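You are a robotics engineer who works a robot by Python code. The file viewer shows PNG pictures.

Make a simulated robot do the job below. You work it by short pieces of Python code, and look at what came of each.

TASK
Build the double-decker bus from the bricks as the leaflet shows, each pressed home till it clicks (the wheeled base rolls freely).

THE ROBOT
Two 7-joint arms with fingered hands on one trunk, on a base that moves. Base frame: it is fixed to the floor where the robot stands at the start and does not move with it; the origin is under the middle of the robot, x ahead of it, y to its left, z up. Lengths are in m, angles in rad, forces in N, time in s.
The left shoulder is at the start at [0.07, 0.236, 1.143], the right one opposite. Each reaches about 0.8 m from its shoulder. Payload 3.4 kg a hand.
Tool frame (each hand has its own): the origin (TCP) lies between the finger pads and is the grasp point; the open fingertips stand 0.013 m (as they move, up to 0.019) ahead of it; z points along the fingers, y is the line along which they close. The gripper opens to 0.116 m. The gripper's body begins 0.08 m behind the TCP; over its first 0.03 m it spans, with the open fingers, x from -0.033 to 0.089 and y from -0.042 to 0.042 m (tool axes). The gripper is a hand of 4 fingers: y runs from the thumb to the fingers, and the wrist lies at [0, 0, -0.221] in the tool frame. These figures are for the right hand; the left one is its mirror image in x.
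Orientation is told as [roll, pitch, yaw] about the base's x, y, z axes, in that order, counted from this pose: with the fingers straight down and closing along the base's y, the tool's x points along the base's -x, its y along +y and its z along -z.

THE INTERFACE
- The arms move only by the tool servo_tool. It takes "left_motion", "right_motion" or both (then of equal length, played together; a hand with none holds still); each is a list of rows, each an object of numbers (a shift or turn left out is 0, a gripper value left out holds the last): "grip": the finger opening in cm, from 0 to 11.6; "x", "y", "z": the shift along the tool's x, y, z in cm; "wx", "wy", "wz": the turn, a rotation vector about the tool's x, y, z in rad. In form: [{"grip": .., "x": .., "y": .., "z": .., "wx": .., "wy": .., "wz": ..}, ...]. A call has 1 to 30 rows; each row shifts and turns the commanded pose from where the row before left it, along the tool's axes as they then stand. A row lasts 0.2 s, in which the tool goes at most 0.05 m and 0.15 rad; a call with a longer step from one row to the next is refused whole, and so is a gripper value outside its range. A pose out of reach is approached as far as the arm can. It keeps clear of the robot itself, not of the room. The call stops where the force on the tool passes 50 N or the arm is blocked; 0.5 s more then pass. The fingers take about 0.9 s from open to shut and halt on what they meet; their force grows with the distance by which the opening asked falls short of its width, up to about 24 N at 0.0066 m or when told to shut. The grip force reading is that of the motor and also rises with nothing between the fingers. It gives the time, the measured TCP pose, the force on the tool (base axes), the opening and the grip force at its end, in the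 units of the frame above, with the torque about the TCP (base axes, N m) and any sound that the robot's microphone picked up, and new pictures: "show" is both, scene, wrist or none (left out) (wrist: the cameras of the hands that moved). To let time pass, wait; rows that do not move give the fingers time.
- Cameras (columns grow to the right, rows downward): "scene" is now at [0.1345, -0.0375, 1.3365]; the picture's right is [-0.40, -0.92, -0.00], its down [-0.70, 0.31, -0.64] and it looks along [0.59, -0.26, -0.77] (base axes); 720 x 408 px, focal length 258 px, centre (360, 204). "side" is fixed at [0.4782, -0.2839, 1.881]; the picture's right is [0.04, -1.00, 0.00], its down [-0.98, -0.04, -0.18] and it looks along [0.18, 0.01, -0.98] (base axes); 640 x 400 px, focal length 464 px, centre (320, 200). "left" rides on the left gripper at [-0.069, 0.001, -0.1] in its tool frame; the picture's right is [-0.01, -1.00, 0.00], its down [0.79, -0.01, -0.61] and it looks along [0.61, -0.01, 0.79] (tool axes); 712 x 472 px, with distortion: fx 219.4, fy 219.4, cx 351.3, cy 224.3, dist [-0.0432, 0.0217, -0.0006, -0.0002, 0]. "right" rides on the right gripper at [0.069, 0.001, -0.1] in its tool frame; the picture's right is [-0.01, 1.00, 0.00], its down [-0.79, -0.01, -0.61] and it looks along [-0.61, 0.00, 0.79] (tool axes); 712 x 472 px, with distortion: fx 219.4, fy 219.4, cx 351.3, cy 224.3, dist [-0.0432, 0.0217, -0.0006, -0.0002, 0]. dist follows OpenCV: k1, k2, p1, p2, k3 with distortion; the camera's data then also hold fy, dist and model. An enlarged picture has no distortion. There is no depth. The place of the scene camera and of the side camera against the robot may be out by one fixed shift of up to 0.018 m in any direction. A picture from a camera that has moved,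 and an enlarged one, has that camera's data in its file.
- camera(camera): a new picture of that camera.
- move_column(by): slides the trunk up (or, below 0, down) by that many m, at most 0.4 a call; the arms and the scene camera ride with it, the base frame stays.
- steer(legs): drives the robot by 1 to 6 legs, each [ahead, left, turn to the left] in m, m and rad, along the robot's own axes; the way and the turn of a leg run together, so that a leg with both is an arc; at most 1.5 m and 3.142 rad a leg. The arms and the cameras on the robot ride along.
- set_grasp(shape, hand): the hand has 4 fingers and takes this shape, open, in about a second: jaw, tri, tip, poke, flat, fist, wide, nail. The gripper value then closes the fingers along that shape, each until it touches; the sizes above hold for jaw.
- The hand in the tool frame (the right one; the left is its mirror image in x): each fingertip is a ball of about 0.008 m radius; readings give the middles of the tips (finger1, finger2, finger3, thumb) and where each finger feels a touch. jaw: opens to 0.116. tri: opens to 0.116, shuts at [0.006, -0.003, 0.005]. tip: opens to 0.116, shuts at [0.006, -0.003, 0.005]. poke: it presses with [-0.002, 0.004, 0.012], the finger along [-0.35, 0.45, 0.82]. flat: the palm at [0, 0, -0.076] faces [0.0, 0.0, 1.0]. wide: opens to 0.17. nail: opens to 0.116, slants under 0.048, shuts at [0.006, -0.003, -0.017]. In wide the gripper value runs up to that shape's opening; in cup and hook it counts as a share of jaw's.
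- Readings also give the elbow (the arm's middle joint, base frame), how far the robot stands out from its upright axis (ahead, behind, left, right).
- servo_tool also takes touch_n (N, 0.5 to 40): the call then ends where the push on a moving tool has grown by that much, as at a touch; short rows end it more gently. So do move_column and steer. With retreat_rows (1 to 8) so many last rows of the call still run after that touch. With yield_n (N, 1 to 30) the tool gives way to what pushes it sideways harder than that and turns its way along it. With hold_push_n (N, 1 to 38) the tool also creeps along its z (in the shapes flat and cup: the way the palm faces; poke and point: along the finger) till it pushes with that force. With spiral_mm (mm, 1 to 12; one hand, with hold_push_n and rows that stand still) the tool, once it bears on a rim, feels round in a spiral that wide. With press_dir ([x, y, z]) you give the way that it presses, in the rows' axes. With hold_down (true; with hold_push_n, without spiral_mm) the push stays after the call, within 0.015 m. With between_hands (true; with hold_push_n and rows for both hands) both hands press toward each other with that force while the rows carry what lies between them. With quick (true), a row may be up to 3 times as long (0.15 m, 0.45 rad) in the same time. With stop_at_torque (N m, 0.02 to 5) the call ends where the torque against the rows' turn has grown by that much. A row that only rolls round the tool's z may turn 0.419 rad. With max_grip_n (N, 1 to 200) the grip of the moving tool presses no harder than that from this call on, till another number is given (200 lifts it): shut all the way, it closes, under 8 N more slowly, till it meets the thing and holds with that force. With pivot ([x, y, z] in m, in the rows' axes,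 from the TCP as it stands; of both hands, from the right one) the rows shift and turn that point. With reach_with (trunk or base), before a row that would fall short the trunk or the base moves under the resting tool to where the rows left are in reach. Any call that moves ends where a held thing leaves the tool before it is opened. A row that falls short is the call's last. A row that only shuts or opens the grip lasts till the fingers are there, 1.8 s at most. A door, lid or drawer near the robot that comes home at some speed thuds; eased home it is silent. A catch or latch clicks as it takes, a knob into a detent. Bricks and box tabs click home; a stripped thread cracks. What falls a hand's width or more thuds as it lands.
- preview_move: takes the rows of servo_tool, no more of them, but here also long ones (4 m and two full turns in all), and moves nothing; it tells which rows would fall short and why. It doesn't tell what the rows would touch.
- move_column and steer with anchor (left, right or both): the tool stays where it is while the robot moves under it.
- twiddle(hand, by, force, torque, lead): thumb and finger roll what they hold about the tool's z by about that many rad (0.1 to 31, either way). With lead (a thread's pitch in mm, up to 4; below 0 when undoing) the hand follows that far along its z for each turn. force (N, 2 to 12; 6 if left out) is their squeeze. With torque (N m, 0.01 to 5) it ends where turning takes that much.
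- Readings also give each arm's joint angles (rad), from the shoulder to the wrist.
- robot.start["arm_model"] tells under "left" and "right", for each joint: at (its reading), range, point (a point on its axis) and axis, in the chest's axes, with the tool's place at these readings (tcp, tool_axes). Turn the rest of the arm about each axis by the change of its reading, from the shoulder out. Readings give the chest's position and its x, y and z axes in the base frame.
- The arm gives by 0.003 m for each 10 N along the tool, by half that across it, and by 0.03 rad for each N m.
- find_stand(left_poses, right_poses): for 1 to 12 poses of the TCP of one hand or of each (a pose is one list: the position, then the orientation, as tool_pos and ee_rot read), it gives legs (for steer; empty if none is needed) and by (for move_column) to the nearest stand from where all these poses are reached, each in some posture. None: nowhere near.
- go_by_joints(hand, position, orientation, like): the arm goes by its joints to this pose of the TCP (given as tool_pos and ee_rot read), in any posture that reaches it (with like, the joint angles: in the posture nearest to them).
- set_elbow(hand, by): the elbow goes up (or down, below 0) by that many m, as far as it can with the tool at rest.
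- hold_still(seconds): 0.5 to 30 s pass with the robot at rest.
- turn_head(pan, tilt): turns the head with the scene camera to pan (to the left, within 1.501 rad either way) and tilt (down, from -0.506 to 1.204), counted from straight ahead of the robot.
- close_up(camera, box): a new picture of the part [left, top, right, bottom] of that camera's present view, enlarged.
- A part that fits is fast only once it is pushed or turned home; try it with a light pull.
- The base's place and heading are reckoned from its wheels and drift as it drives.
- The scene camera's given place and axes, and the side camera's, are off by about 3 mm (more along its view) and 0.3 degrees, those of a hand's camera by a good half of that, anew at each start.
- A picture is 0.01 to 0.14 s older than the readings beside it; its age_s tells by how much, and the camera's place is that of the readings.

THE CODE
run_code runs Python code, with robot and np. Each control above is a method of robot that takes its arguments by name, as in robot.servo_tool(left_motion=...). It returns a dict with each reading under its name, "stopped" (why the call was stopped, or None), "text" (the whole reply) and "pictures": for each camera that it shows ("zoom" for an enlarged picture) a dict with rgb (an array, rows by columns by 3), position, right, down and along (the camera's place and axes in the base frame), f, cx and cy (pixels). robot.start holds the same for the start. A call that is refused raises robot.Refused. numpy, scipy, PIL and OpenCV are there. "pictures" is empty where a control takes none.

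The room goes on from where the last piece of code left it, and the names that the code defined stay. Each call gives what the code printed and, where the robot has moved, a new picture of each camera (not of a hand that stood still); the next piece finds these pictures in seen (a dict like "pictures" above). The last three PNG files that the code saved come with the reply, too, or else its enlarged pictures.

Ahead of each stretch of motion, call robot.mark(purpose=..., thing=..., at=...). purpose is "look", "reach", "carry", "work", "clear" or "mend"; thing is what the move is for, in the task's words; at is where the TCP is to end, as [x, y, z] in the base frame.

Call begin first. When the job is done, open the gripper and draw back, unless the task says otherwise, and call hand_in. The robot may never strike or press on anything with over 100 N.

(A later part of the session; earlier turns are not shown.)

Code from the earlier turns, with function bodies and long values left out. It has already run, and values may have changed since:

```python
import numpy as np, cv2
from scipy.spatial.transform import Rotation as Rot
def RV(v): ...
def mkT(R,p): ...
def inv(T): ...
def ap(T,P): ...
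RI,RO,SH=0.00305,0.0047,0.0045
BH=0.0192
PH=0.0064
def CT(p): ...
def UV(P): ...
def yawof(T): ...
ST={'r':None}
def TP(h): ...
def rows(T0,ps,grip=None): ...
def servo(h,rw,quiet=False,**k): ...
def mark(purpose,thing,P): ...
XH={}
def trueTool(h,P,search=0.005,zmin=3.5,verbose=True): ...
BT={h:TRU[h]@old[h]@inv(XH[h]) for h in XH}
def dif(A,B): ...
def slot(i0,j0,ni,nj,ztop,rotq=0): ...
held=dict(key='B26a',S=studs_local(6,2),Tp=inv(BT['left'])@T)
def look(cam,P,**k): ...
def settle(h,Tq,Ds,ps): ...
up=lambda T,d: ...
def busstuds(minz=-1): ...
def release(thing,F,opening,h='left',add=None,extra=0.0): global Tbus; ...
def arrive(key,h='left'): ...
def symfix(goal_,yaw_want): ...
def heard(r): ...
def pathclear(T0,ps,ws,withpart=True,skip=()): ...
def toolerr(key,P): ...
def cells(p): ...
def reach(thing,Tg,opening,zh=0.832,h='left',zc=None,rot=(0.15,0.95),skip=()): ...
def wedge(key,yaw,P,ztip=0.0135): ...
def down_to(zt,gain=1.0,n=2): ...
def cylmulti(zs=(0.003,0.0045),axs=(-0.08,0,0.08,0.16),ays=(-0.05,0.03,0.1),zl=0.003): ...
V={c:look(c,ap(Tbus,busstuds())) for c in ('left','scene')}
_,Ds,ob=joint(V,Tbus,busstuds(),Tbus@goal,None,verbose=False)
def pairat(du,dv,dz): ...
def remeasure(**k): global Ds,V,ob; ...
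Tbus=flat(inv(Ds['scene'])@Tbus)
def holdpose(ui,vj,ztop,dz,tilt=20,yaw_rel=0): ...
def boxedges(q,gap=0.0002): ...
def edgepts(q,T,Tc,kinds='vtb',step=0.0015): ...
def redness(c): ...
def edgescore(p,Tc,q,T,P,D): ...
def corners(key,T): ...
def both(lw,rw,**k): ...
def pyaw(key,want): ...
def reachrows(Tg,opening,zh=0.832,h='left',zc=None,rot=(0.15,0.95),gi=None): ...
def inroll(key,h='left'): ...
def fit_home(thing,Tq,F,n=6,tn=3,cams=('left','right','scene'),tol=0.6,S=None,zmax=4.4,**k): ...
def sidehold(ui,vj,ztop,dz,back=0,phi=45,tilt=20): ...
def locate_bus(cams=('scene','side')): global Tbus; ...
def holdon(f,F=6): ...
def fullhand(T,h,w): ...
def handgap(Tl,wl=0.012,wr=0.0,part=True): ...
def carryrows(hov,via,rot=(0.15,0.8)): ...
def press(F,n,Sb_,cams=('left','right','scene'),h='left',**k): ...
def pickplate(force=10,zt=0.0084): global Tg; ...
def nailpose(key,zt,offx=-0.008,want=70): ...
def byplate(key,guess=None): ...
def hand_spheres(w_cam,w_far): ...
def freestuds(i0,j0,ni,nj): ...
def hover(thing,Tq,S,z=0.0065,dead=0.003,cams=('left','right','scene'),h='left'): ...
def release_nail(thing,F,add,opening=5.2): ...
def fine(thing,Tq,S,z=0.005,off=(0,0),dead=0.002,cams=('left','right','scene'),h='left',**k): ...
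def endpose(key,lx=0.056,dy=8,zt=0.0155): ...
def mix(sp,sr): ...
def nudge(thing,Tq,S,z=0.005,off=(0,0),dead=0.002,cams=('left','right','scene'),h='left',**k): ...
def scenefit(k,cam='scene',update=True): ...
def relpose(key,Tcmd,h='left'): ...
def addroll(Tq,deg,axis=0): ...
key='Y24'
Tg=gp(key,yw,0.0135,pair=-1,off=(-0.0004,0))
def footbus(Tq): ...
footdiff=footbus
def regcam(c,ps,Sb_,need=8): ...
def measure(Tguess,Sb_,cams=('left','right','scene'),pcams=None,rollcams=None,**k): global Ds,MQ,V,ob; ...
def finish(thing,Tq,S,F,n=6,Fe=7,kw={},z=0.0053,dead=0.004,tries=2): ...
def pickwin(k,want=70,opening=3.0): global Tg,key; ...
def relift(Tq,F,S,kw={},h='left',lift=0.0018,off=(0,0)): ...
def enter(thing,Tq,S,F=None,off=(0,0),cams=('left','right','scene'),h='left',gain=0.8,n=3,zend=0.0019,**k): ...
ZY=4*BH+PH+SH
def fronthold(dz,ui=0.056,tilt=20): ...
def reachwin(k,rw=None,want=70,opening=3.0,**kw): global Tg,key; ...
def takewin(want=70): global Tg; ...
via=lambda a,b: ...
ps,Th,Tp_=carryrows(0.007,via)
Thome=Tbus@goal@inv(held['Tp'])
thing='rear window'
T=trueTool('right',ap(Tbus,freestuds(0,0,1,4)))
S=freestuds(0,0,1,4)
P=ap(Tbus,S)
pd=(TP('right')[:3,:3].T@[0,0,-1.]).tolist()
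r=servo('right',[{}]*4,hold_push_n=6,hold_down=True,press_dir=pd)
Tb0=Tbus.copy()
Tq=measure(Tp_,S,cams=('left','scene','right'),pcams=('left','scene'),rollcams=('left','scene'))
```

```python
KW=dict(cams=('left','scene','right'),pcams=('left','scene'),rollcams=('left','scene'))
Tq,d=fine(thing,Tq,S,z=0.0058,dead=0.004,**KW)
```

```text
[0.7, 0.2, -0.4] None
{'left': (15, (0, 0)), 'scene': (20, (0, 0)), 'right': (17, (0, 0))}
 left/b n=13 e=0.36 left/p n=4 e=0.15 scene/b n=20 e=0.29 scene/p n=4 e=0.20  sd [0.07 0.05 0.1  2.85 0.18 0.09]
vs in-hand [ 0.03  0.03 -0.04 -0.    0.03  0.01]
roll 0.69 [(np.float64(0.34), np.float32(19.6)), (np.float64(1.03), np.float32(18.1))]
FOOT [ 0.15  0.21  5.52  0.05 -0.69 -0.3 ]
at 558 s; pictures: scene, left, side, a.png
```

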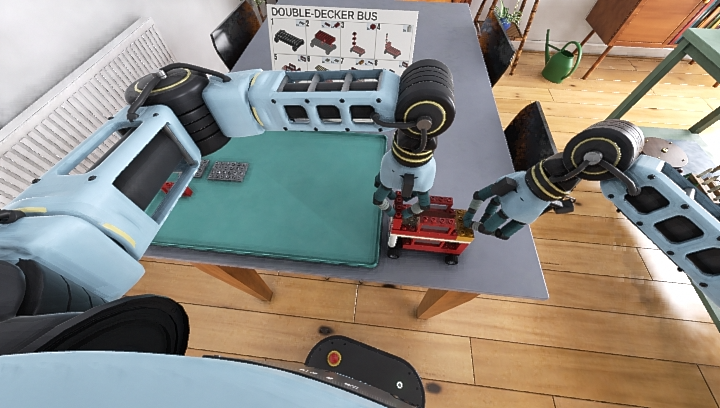

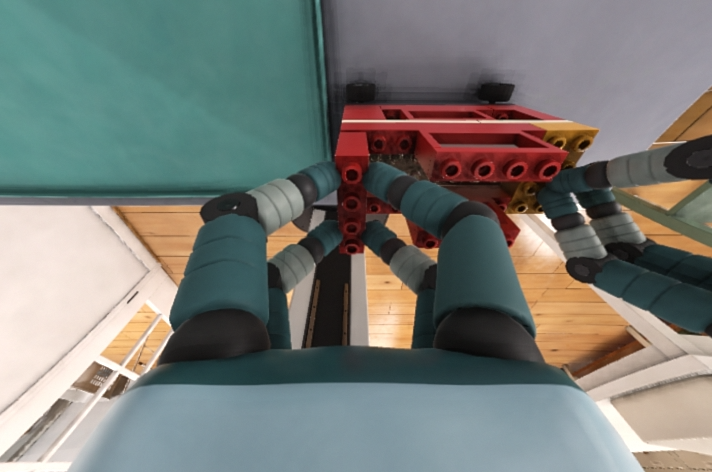

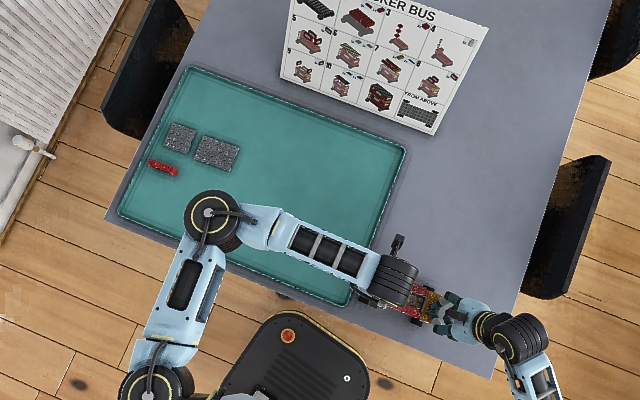

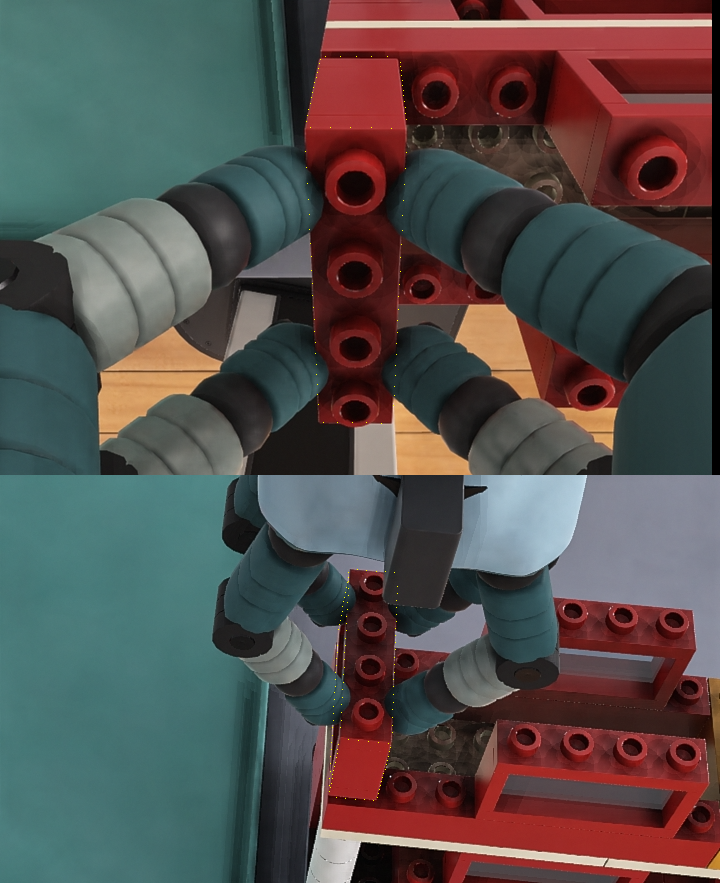

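```python
Tq,d,r=enter(thing,Tq,S,gain=0.7,**KW); print(heard(r),r['right_ft_force'])
if 0.5<d[2]<3.75 and np.abs(d[:2]).max()<0.7:
    Tq,d,r=press(15,5,S,**KW); print(heard(r),r['right_ft_force'])
```

```text
left t=558.9 uvz [0.2073 0.5993 0.9173] rp [0.01  0.011] yaw -20.31 F [0.3, -0.9, 3.8] M [-0.01, -0.01, -0.02] w 0.0145 g 24.2 | left_touch: [[-0.0191, 0.0072, 0.0017], [0.019, 0.0063, 0.0037], [0.0184, -0.0087, 0.0032], [-0.0184, -0.0078, 0.0022]] ; left joints allow a turn about the tool's z of: [2.967, -2.967]
{'left': (16, (0, 0)), 'scene': (19, (0, 0)), 'right': (17, (0, 0))}
 left/b n=14 e=0.35 left/p n=4 e=0.13 scene/b n=19 e=0.29 scene/p n=4 e=0.20  sd [0.07 0.05 0.1  2.85 0.18 0.09]
vs in-hand [ 0.03 -0.11  0.17 -0.    0.07 -0.15]
roll 1.38 [(np.float64(1.15), np.float32(20.9)), (np.float64(1.38), np.float32(21.2))]
FOOT [ 0.2  -0.03  3.42  0.11 -1.38  0.03]
[] [-1.9, 1.6, 6.2]
left t=560.1 uvz [0.2085 0.5999 0.9123] rp [0.008 0.009] yaw -20.31 F [-1.0, -0.6, 12.4] M [0.0, 0.03, 0.0] w 0.0148 g 23.8 | left_touch: [[-0.019, 0.0072, 0.0025], [0.0193, 0.0068, 0.0044], [0.0184, -0.0081, 0.0045], [-0.0181, -0.0072, 0.0023]] ; left joints allow a turn about the tool's z of: [2.967, -2.967] ; heard: click
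{'left': (15, (0, 0)), 'scene': (19, (0, 0)), 'right': (17, (0, 0))}
 left/b n=14 e=0.52 left/p n=4 e=0.11 scene/b n=19 e=0.26 scene/p n=4 e=0.19  sd [0.07 0.05 0.1  2.85 0.18 0.09]
vs in-hand [ 0.01  0.12  0.82  0.   -0.11 -0.14]
roll 0.46 [(np.float64(-0.11), np.float32(19.8)), (np.float64(0.69), np.float32(18.1))]
FOOT [ 0.31  0.09  0.24 -0.02 -0.46  0.05]
['heard: click'] [0.1, 1.8, 6.0]
at 560 s; pictures: scene, left, side, a.png
```

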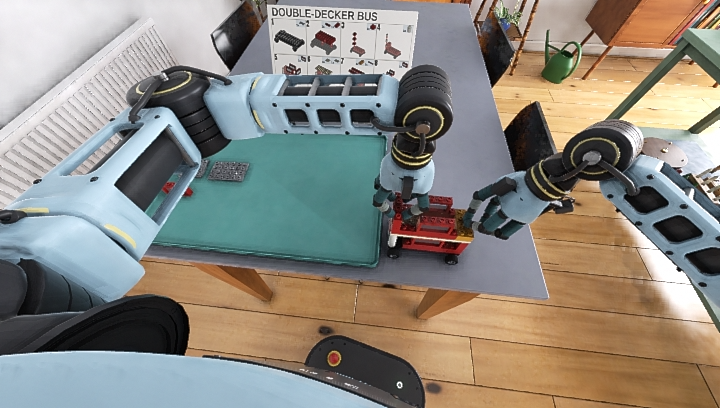

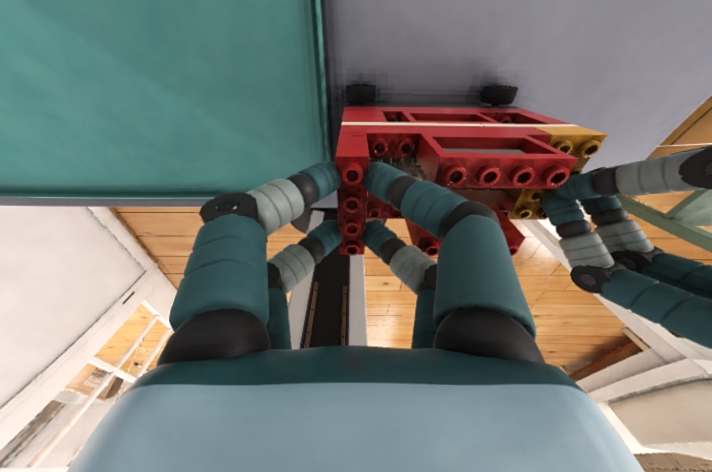

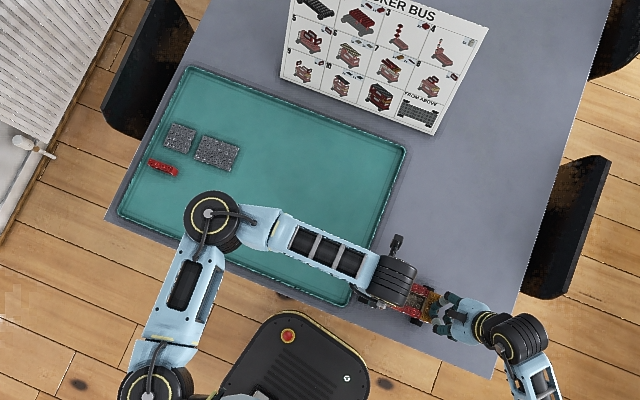

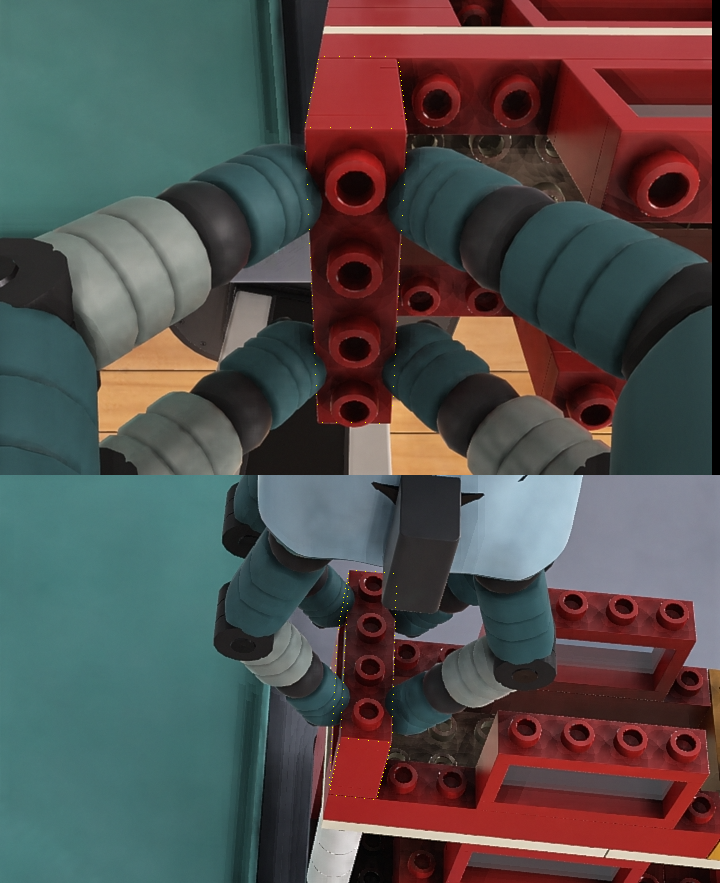

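```python
ok=release(thing,12.4,2.5,add=('W3',0,0,1,4,4*BH+PH,6*BH+PH)); assert ok
ZW=6*BH+PH+SH
side_=lambda d: sidehold(-0.024,-0.024,ZW,d,phi=42)
ps_=look('right',ap(Tbus,busstuds())); b=regcam('right',ps_,busstuds(),need=99); Tr=b[1]@CT(ps_[0])@inv(XH['right']); print(b[0],(inv(Tbus)@Tr)[:3,3]*1000)
lw,T1=reachwin('W1')
Hr=side_(0.018)
p0=Tr[:3,3]; p1=Hr[:3,3]
def rpath(T0,T1,pts,fr):
    rv=Rot.from_matrix(T1[:3,:3]@T0[:3,:3].T).as_rotvec()
    return [mkT(RV(rv*f)@T0[:3,:3],p) for p,f in zip(pts,fr)]
ub=Tbus[:3,0]; vb=Tbus[:3,1]; zz=np.array([0,0,1.])
pts=[p0+zz*0.008,p0+zz*0.022,p0+zz*0.045,p0+zz*0.066-ub*0.006,p0+zz*0.076-ub*0.025-vb*0.008]
last=pts[-1]; 
pts+=[last+(p1+zz*0.012-last)*f for f in (0.25,0.5,0.72,0.9)]+[p1+zz*0.004,p1]
pr=rpath(Tr,Hr,pts,[0,0,0.03,0.15,0.3,0.46,0.62,0.78,0.92,1,1])
print(pathclear(pr[1],pr[2:],(0.0,0.0),withpart=False), pathclear(Hr,[side_(0.0)],(0.0,0.0),withpart=False))
rw=[{}]*(len(lw)-len(pr))+rows(Tr,pr); print(len(lw),len(rw))
print(robot.preview_move(left_motion=lw,right_motion=rw)['text'])
```

```text
left t=561.7 uvz [0.2065 0.5977 0.9121] rp [0.01  0.011] yaw -20.31 F [-0.7, 0.3, -0.5] M [0.01, -0.01, 0.0] w 0.0259 g 0.0 | left joints allow a turn about the tool's z of: [2.967, -2.967]
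[[-0.0185, 0.0203, 0.0041], [0.0184, 0.0199, 0.0039], [0.0193, -0.0198, 0.0045], [-0.0178, -0.02, 0.0039]]
free
16 [82.2478 -1.1949 86.9705]
{}
path 16 [(np.float64(8.2), '@W3', 0, 7), (np.float64(18.5), 'W1', 10, 11)]
(np.float64(0.020492608180923362), '@W4', 8, 9) (np.float64(0.002492608180923346), '@W4', 0, 1)
16 16
every row is in reach
left fingertips at the last pose, as now bent (base frame): [[0.733, 0.129, 0.828], [0.722, 0.093, 0.828], [0.76, 0.081, 0.828], [0.771, 0.116, 0.828]]
right fingertips at the last pose, as now bent (base frame): [[0.453, -0.441, 0.946], [0.456, -0.404, 0.956], [0.464, -0.407, 0.963], [0.46, -0.443, 0.953]]
at 562 s; pictures: scene, left, side, 3074_zoom.png
```

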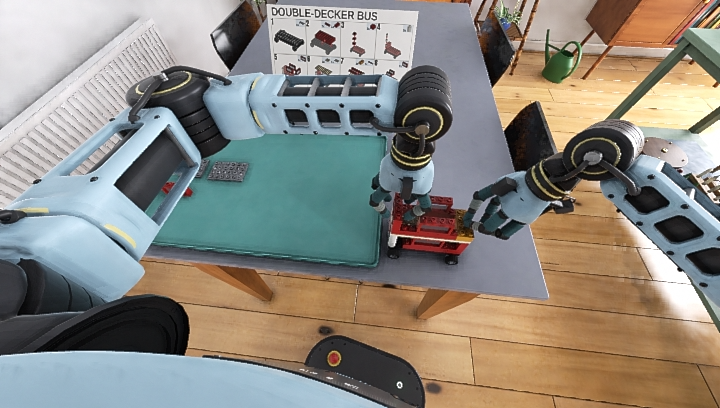

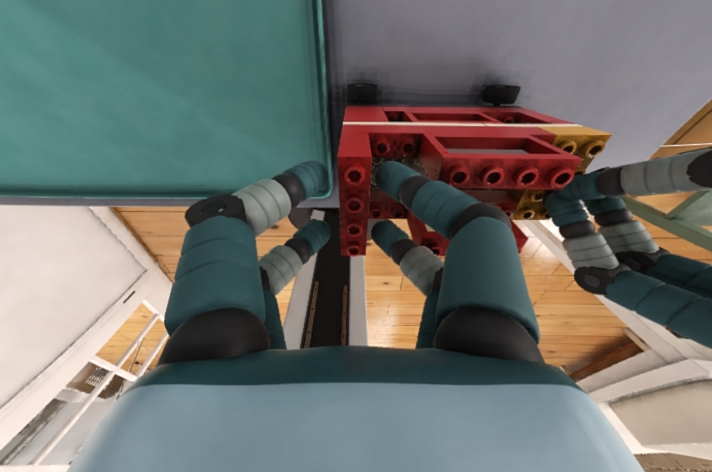

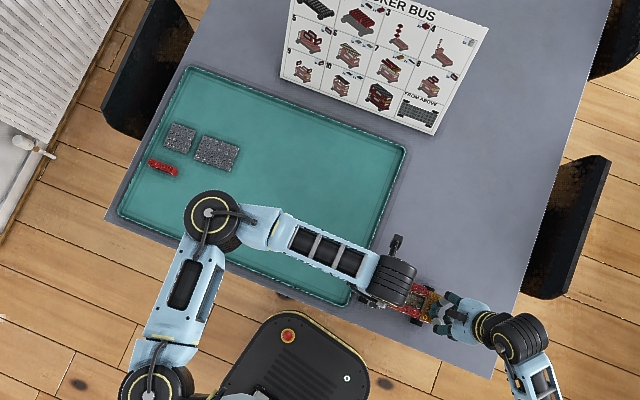

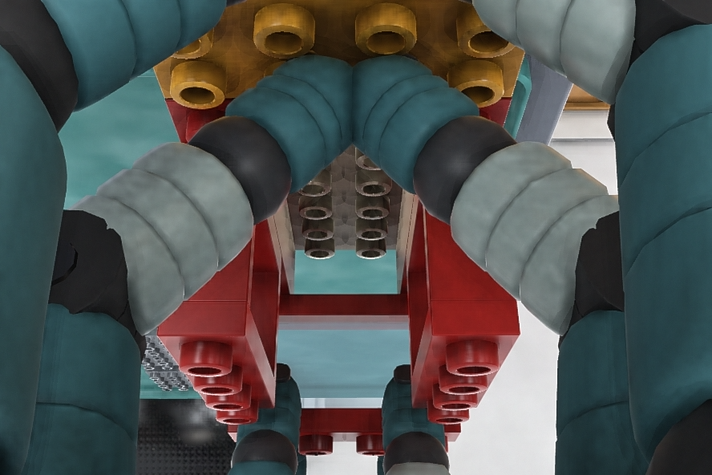

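```python
mark('reach','front window',Tg[:3,3])
r=both(lw,rw,max_grip_n=12); BT['left']=T1; BT['right']=Hr; print(r['stopped'],r['right_fingertips'])
print(arrive(key)); print(UV(Tbus[:3,3]),np.degrees(yawof(Tbus)))
```

```text
t 566.3 None L [1.0, -0.5, 0.9] 0.0319 R [-0.3, 0.2, 0.1] 0.0 []
None [[0.0187, 0.0068, 0.0037], [-0.0187, 0.0068, 0.0034], [-0.0198, -0.0033, 0.004], [0.0191, -0.0032, 0.0044]]
left pnp [-0.0006 -0.0002  0.0006  0.0019  0.0001  0.0009] 22 0.056
arrive [ 6.7  -2.53 -0.   -0.27 -0.06 -0.08]
refit W1 4 0.09 [-0.04 -0.02  0.07 -0.   -0.   -0.01]
bus scene 6 0.09 peak 3.6/0.7 [0.2817 0.5966 0.7976] [ 0.63  0.08  0.69 -0.04 -0.08 -0.07]
bus side 28 0.05 peak 13.6/8.2 [0.2818 0.5966 0.7976] [ 0.68  0.15  0.7  -0.1  -0.12 -0.06]
True
[0.2817 0.597  0.7969] 70.02471687952296
at 566 s; pictures: scene, right, left, side, 3082_zoom.png, 3084_zoom.png, 3086_zoom.png
```

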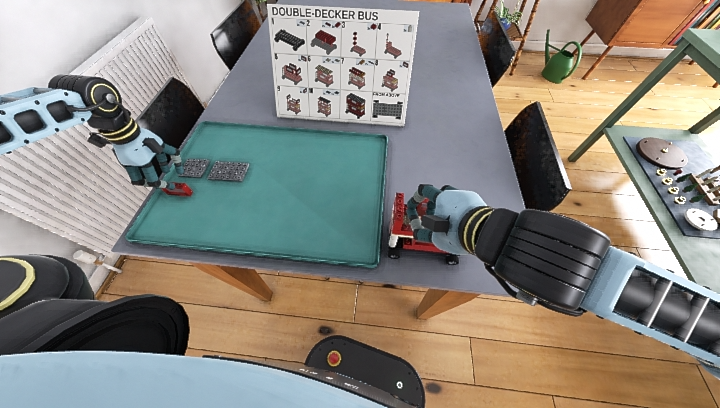

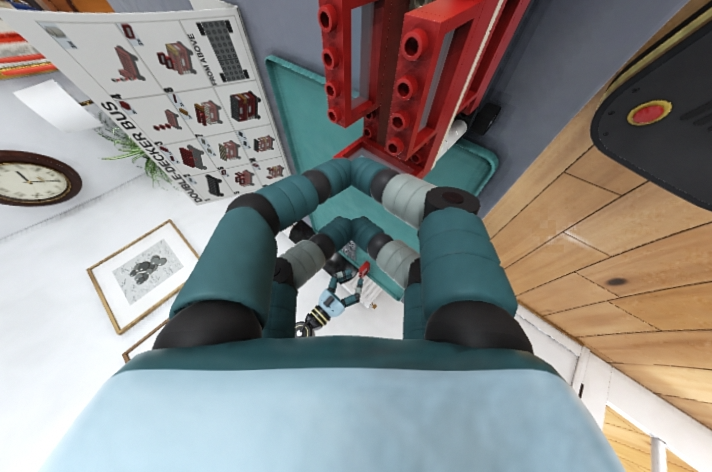

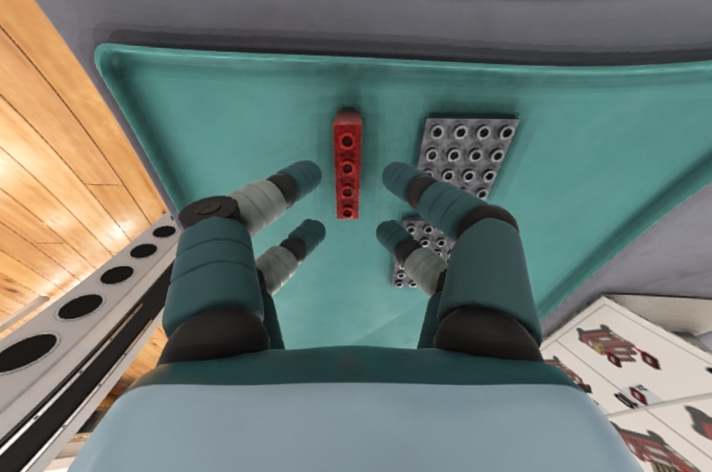

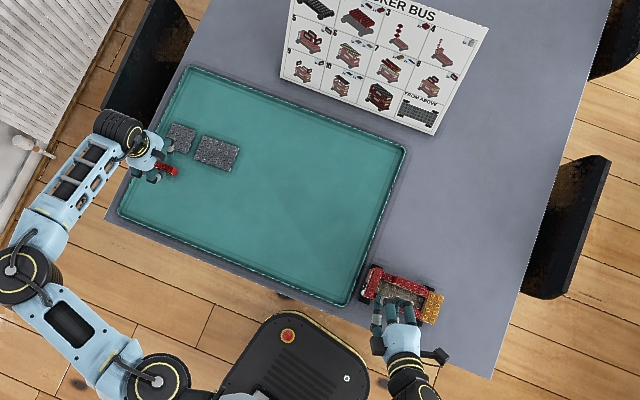

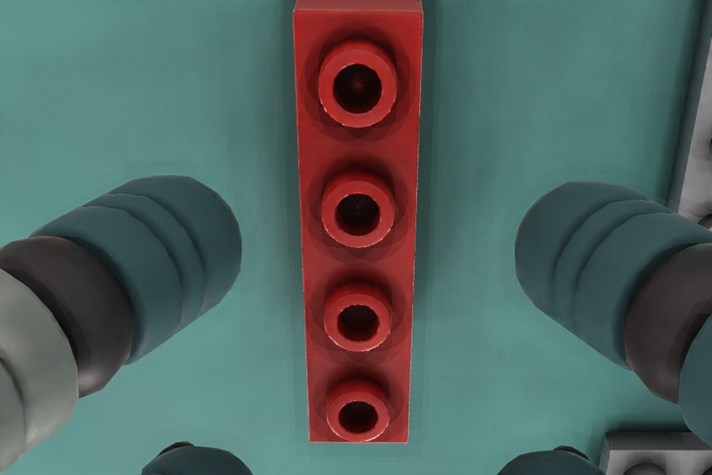

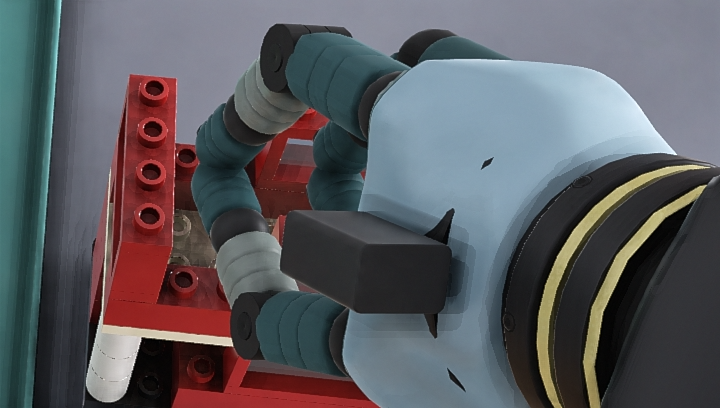

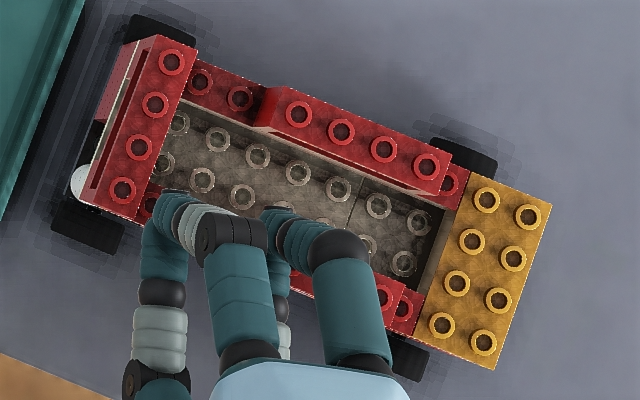

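```python
thing='front window'
takewin()
T=trueTool('right',ap(Tbus,busstuds())); print(dif(side_(0.018),T))
goal=symfix(slot(9,0,1,4,6*BH+PH,rotq=1),np.radians(-20))
ub=Tbus[:3,0]; vb=Tbus[:3,1]
via=lambda a,b:[[a[0],a[1],0.88],b-ub*0.16+vb*0.115+zz*0.03,b+ub*0.0+vb*0.085+zz*0.025,b+zz*0.016]
ps,Th,Tp_=carryrows(0.007,via,rot=(0.1,0.7))
Thome=Tbus@goal@inv(held['Tp'])
print(np.degrees(yawof(Th)),UV(Th[:3,3]),handgap(Thome,wl=0.026))
print(pathclear(Th,[Thome],(0.008,0.008),withpart=False),pathclear(Thome,[up(Thome,0.001)],(0.026,0.026),withpart=False))
print(robot.preview_move(left_motion=rows(BT['left'],ps))['text'])
```

```text
left t=567.4 uvz [-0.3604  0.6663  0.8063] rp [-0.004  0.   ] yaw 71.99 F [-0.7, -0.2, 0.6] M [-0.02, 0.0, -0.01] w 0.0319 g 0.0 | left joints allow a turn about the tool's z of: [2.967, -2.967]
down [-1.74 -0.51 -0.51  0.16  0.01 -0.11]
left t=569.0 uvz [-0.3571  0.6654  0.8045] rp [-0.004  0.   ] yaw 71.99 F [-0.2, -0.4, 0.5] M [0.01, -0.02, 0.02] w 0.0147 g 23.8 | left_touch: [[-0.0184, 0.0081, 0.004], [0.0176, 0.0072, 0.004], [0.0189, -0.0081, 0.0032], [-0.0181, -0.0073, 0.0031]] ; left joints allow a turn about the tool's z of: [2.967, -2.967]
[[-0.0195, 0.0126, 0.004], [0.0186, 0.0123, 0.004], [0.0196, -0.0127, 0.0037], [-0.0182, -0.0116, 0.0025]]
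inhand 4 0.06 [-0.41 -0.07  1.96 -0.    0.88  1.77]
in tool [-0.0004  0.0001 -0.0047]
roll 1.83 [(np.float64(1.83), np.float32(18.4))]
in tool [-0.4121  0.0672 -4.6846] axis [ 0.0163  0.0317 -0.9994]
right pnp [ 0.0002  0.001   0.0004  0.0046  0.0013 -0.002 ] 13 0.221
[ 1.26  0.05  2.68 -0.26  0.09 -0.25]
21 clear (np.float64(0.007738862965578341), '@Y24', 20, 21) hands (np.float64(11.8), array([0.356, 0.557, 1.051]))
-21.716343302630737 [0.3536 0.5966 0.9253] (np.float64(4.8), array([0.356, 0.557, 1.039]))
(np.float64(0.011913468400533596), '@W4', 0, 1) (np.float64(0.005819710288102605), '@W4', 0, 1)
every row is in reach
left fingertips at the last pose, as now bent (base frame): [[0.464, -0.528, 0.922], [0.428, -0.515, 0.922], [0.419, -0.538, 0.922], [0.453, -0.551, 0.922]]
at 569 s; pictures: scene, left, side, a.png
```

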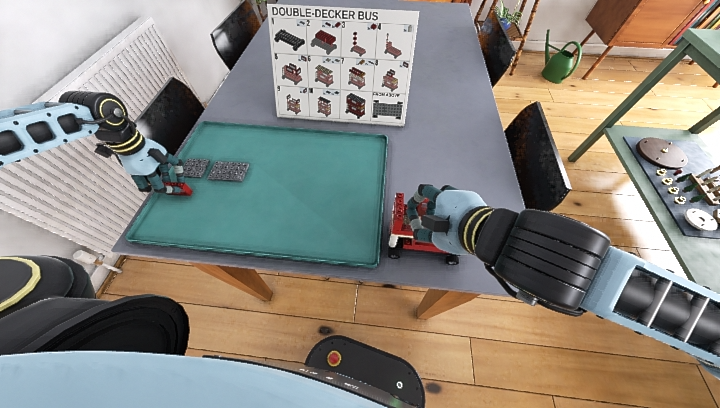

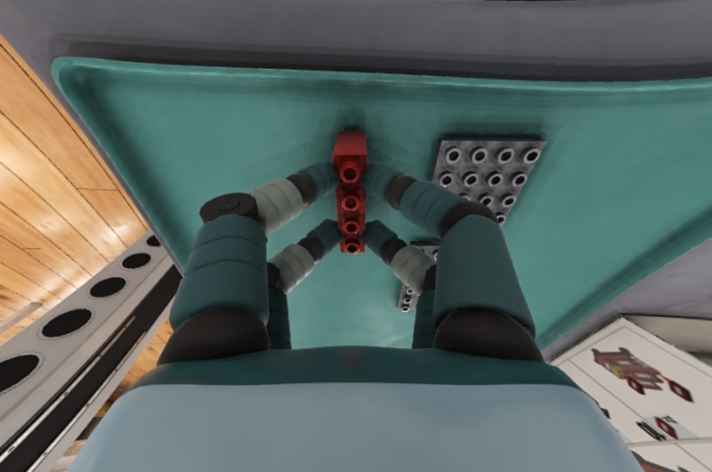

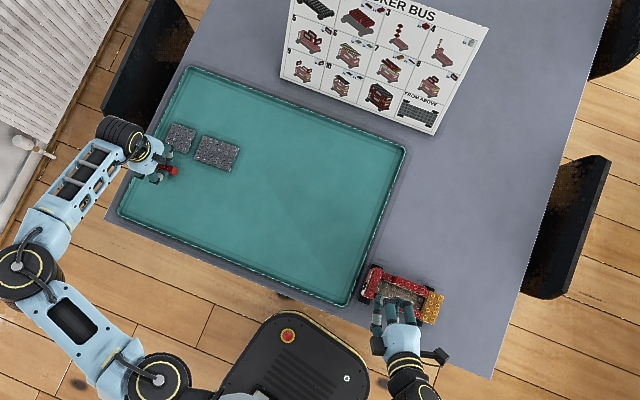

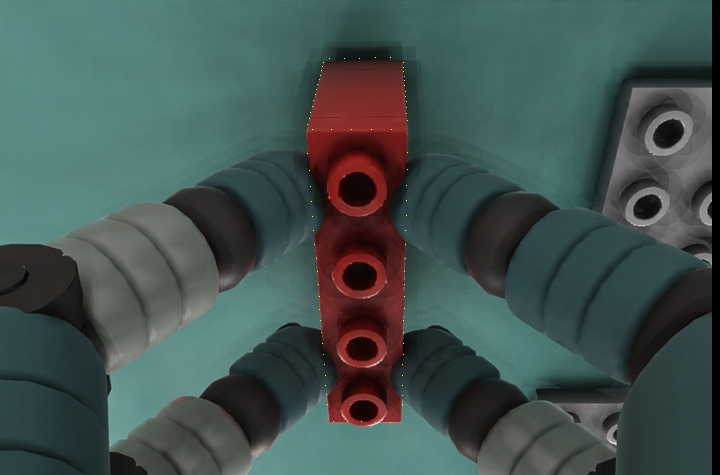

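```python
Tr=T.copy()
for phi,tilt in ((42,20),(46,20),(46,15),(48,15),(42,15)):
    H=sidehold(-0.024,-0.024,ZW,-0.003,phi=phi,tilt=tilt); BT['right']=H
    print(phi,tilt,handgap(Thome,wl=0.026),min((handgap(T_) for T_ in ps),key=lambda x:x[0]),pathclear(H,[sidehold(-0.024,-0.024,ZW,0.0,phi=phi,tilt=tilt)],(0.0,0.0),withpart=False)[:2],
          robot.preview_move(right_motion=rows(Tr,[H]))['text'][:30])
BT['right']=Tr
```

```text
42 20 (np.float64(16.0), array([0.356, 0.557, 1.039])) (np.float64(17.4), array([0.313, 0.584, 0.981])) (np.float64(0.0004826081809232788), '@W4') every row is in reach
right fi
46 20 (np.float64(21.6), array([0.309, 0.58 , 0.96 ])) (np.float64(18.5), array([0.313, 0.584, 0.981])) (np.float64(0.00033198059898387894), '@W4') right hand would fall short: r
46 15 (np.float64(24.4), array([0.309, 0.58 , 0.96 ])) (np.float64(22.5), array([0.313, 0.584, 0.981])) (np.float64(0.00033198059898387894), '@W4') every row is in reach
right fi
48 15 (np.float64(24.5), array([0.309, 0.58 , 0.96 ])) (np.float64(23.2), array([0.313, 0.584, 0.981])) (np.float64(0.00026056552356768653), '@W4') every row is in reach
right fi
42 15 (np.float64(18.8), array([0.356, 0.557, 1.039])) (np.float64(21.4), array([0.313, 0.584, 0.981])) (np.float64(0.0004826081809232788), '@W4') every row is in reach
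right fi
at 569 s; pictures: scene, side
```

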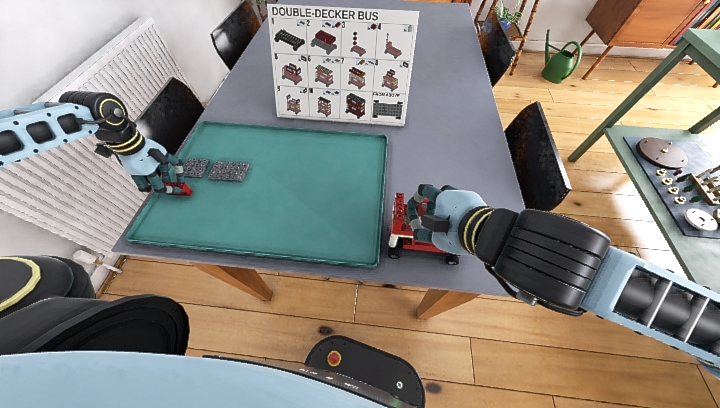

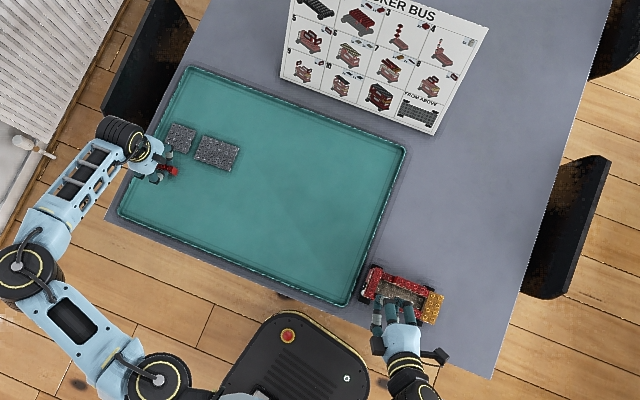

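```python
side_=lambda d: sidehold(-0.016,-0.024,ZW,d,phi=44,tilt=14)
H=side_(-0.003); BT['right']=H
print(handgap(Thome,wl=0.026),min((handgap(T_) for T_ in ps),key=lambda x:x[0]),pathclear(H,[side_(0.0)],(0.0,0.0),withpart=False)[:2])
BT['right']=Tr
pp=[side_(d) for d in (0.012,0.007,0.004,0.002,0.0,-0.002,-0.004,-0.006)]
txt=robot.preview_move(right_motion=rows(Tr,pp))['text']; print(txt[:40])
assert txt.startswith('every')
mark('work','wheeled base',side_(-0.002)[:3,3])
r=servo('right',rows(Tr,pp),touch_n=3); print(r['stopped'],r['right_ft_force'])
T=trueTool('right',ap(Tbus,busstuds())); print((ap(inv(Tbus)@T,np.array(r['right_fingertips']))*1000).round(1),ZW)
```

```text
(np.float64(17.1), array([0.309, 0.58 , 0.96 ])) (np.float64(15.2), array([0.313, 0.584, 0.981])) (np.float64(0.0011389455954509166), '@W4')
every row is in reach
right fingertips a
right t=571.7 uvz [0.2508 0.5703 0.9361] rp [-0.784 -0.174] yaw 79.67 F [0.0, -0.4, 1.9] M [-0.06, 0.02, 0.02] w 0.0 g 11.8 | right joints allow a turn about the tool's z of: [1.92, -6.109] ; stopped in row 8 (right hand): the force on the tool changed by as much as was asked; the commanded pose now lies on the row's line, as far along as the tool got
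stopped in row 8 (right hand): the force on the tool changed by as much as was asked; the commanded pose now lies on the row's line, as far along as the tool got [0.0, -0.4, 1.9]
right pnp [ 0.0007  0.0005 -0.0002  0.0027  0.0042 -0.0015] 12 0.138
[[-15.3 -26.1 129.3]
 [-51.5 -32.4 136. ]
 [-52.7 -24.9 142.8]
 [-15.5 -17.9 137.3]] 0.1261
at 572 s; pictures: scene, right, side, 3111_zoom.png, 3112_zoom.png, 3113_zoom.png
```

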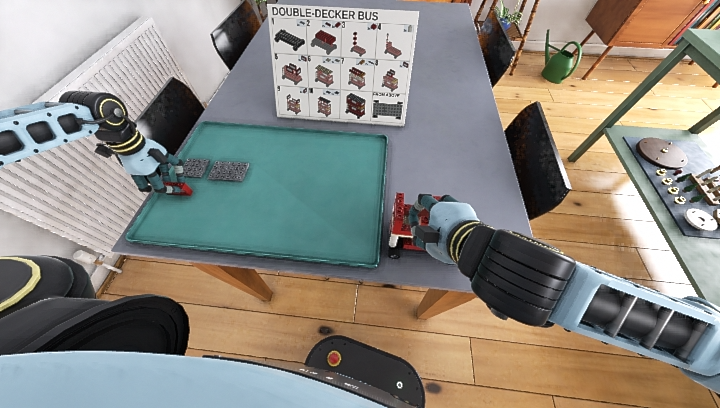

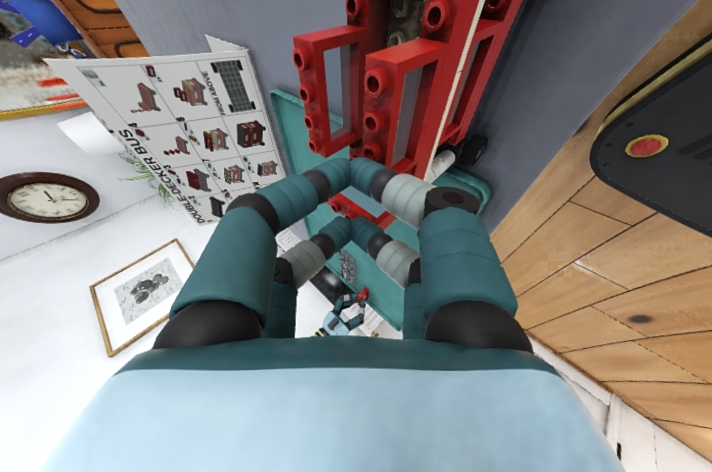

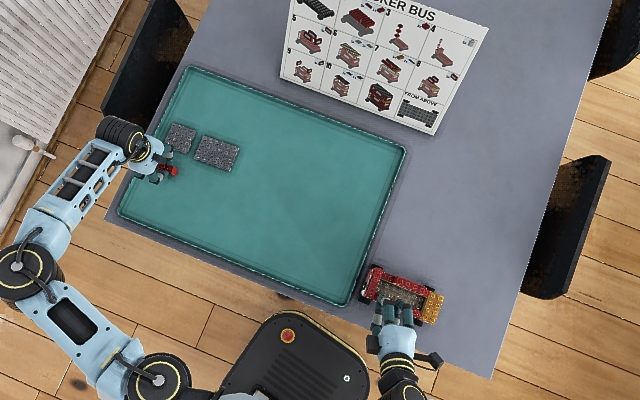

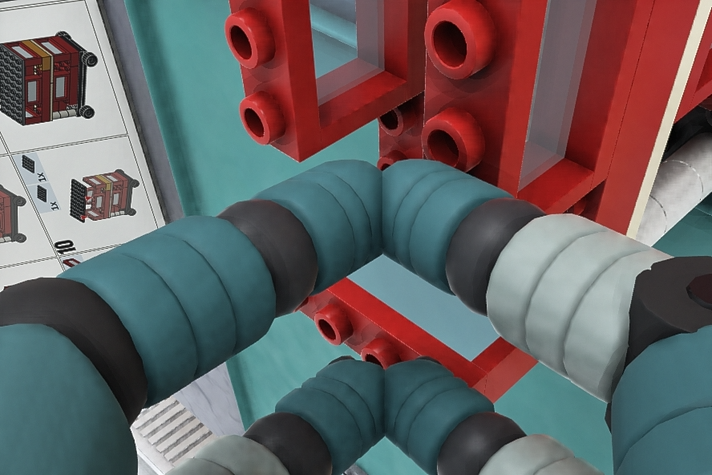

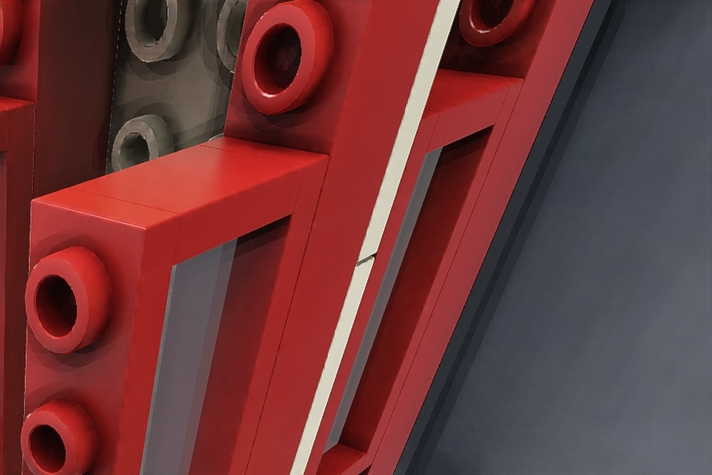

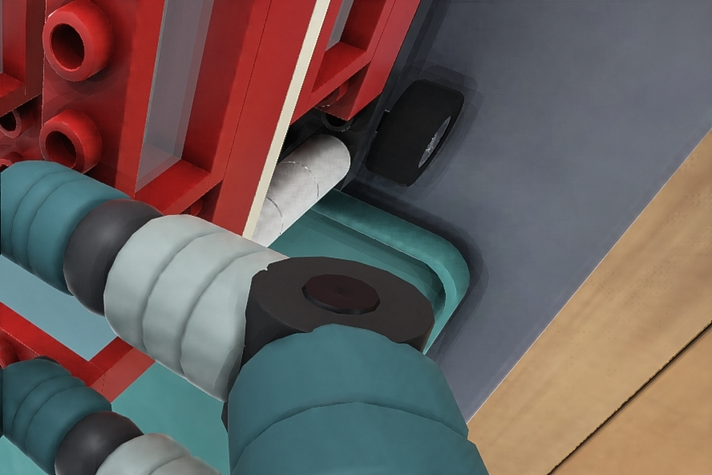

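```python
pd=(TP('right')[:3,:3].T@[0,0,-1.]).tolist()
r=servo('right',[{}]*3,hold_push_n=6,hold_down=True,press_dir=pd); BT['right']=T
assert 4<r['right_ft_force'][2]<9
print(locate_bus(('side',)))
via=lambda a,b:[[a[0],a[1],0.88],b-ub*0.16+vb*0.12+zz*0.03,b+ub*0.008+vb*0.09+zz*0.025,b+ub*0.003+zz*0.016]
ps,Th,Tp_=carryrows(0.007,via,rot=(0.1,0.7))
mark('carry',thing,Thome[:3,3])
r=servo('left',rows(BT['left'],ps)); BT['left']=Th; print(r['right_ft_force']); assert not r['stopped']
S=freestuds(9,0,1,4)
KW=dict(cams=('left',),rollcams=('left',))
Tq=measure(Tp_,S,**KW); d=footdiff(Tq)
```

```text
right t=572.6 uvz [0.2502 0.5701 0.9357] rp [-0.784 -0.172] yaw 79.67 F [0.7, 0.3, 4.8] M [-0.1, 0.01, 0.01] w 0.0 g 12.0 | right joints allow a turn about the tool's z of: [1.92, -6.109]
bus side 30 0.07 peak 13.8/8.2 [0.2822 0.5967 0.7978] [ 0.47 -0.37  0.88 -0.08 -0.12  0.06]
True
22 clear (np.float64(0.007738862965578341), '@Y24', 21, 22) hands (np.float64(16.5), array([0.314, 0.58 , 0.97 ]))
left t=578.5 uvz [0.3518 0.596  0.9237] rp [0.034 0.012] yaw -21.74 F [0.6, -0.1, 0.0] M [0.0, -0.03, -0.01] w 0.0146 g 24.1 | left_touch: [[-0.0184, 0.0083, 0.0038], [0.0178, 0.0074, 0.0039], [0.0191, -0.0094, 0.0045], [-0.0182, -0.0075, 0.0033]] ; left joints allow a turn about the tool's z of: [2.793, -3.142]
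[0.9, -0.3, 6.7]
{'left': (14, (0, 0))}
 left/b n=12 e=0.40 left/p n=4 e=0.08  sd [0.5  0.06 0.73 2.85 0.63 0.09]
vs in-hand [-0.13  0.55 -0.43  0.   -0.37 -0.54]
roll -1.15 [(np.float64(-1.15), np.float32(18.7))]
FOOT [-2.9  -3.34  9.51  0.01  1.15 -0.68]
at 579 s; pictures: scene, left, side, a.png
```

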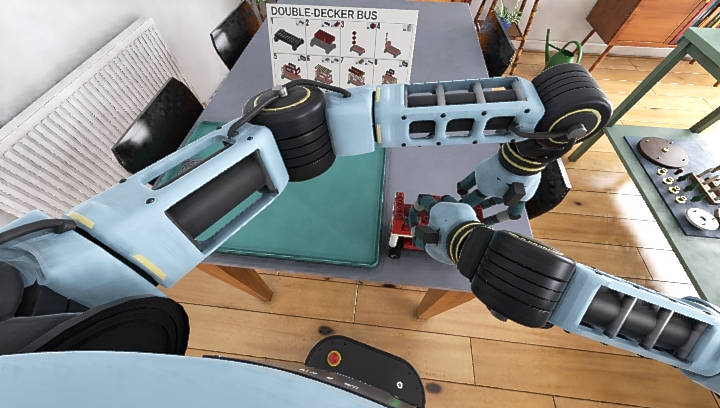

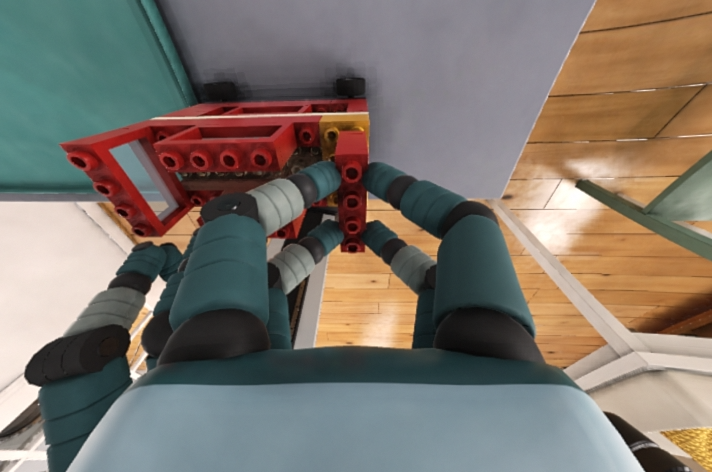

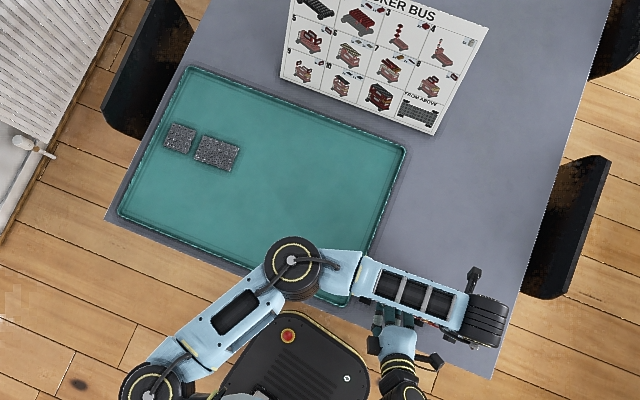

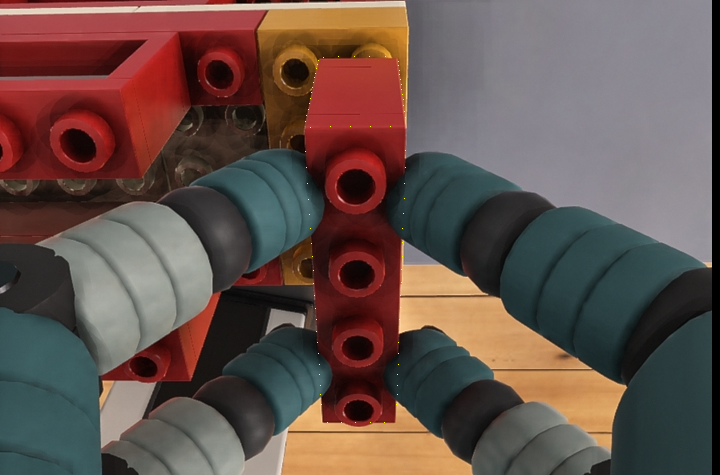

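```python
settle('left',Tq,Ds,V['left'])
Tq2=measure(Tq,S,cams=('left','scene','right','side'),rollcams=('left',))
a=look('scene',corners(key,Tq2),tiles=False)
```

```text
Traceback (most recent call last):
  File "code269", line 2, in <module>
    Tq2=measure(Tq,S,cams=('left','scene','right','side'),rollcams=('left',))
  File "code245", line 6, in measure
    R={c:regcam(c,V[c],Sb_) for c in cams}; print({c:(R[c][0],R[c][2]) for c in R})
                                                      ~~~~^^^
TypeError: 'NoneType' object is not subscriptable
at 579 s; pictures: 3137_zoom.png, 3138_zoom.png, 3140_zoom.png
```

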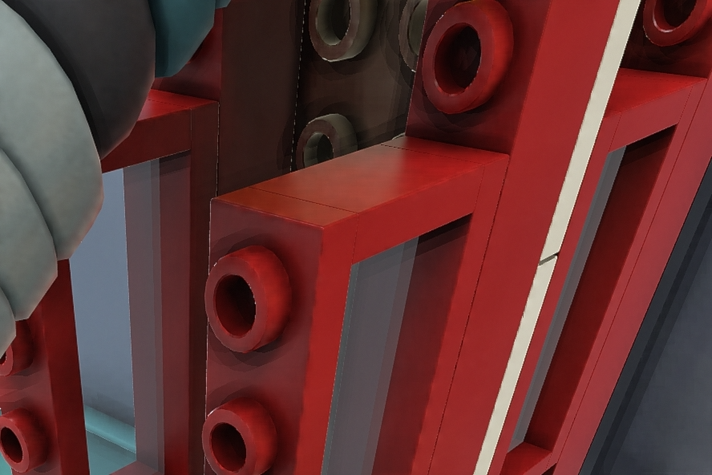

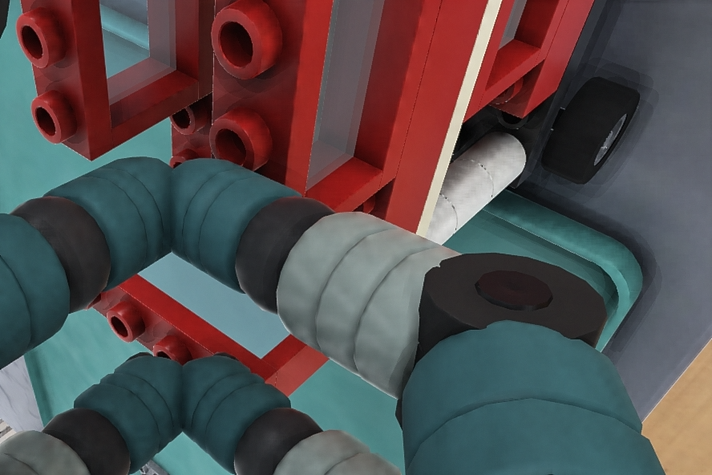

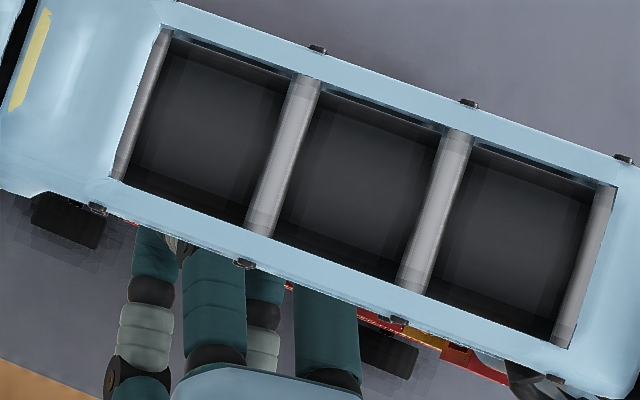

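```python
Tq=measure(Tq,S,**KW)
Tq,d=fine(thing,Tq,S,z=0.0062,dead=0.004,**KW)
```

```text
{'left': (16, (0, 0))}
 left/b n=13 e=0.32 left/p n=4 e=0.12  sd [0.49 0.05 0.72 2.85 0.62 0.09]
vs in-hand [ 0.1   0.06 -0.01 -0.    0.01  0.03]
roll -1.15 [(np.float64(-1.15), np.float32(18.8))]
FOOT [-2.82 -3.26  9.54  0.07  1.15 -0.61]
[0.5, 0.6, -1.0] None
{'left': (14, (0, 0))}
 left/b n=14 e=0.27 left/p n=4 e=0.09  sd [0.56 0.05 0.85 2.85 0.75 0.1 ]
vs in-hand [-0.23  0.46  0.13 -0.   -0.47 -0.37]
roll -1.49 [(np.float64(-1.49), np.float32(17.3))]
FOOT [-0.92  0.45  5.72 -0.31  1.49 -0.44]
at 580 s; pictures: scene, left, side, a.png
```

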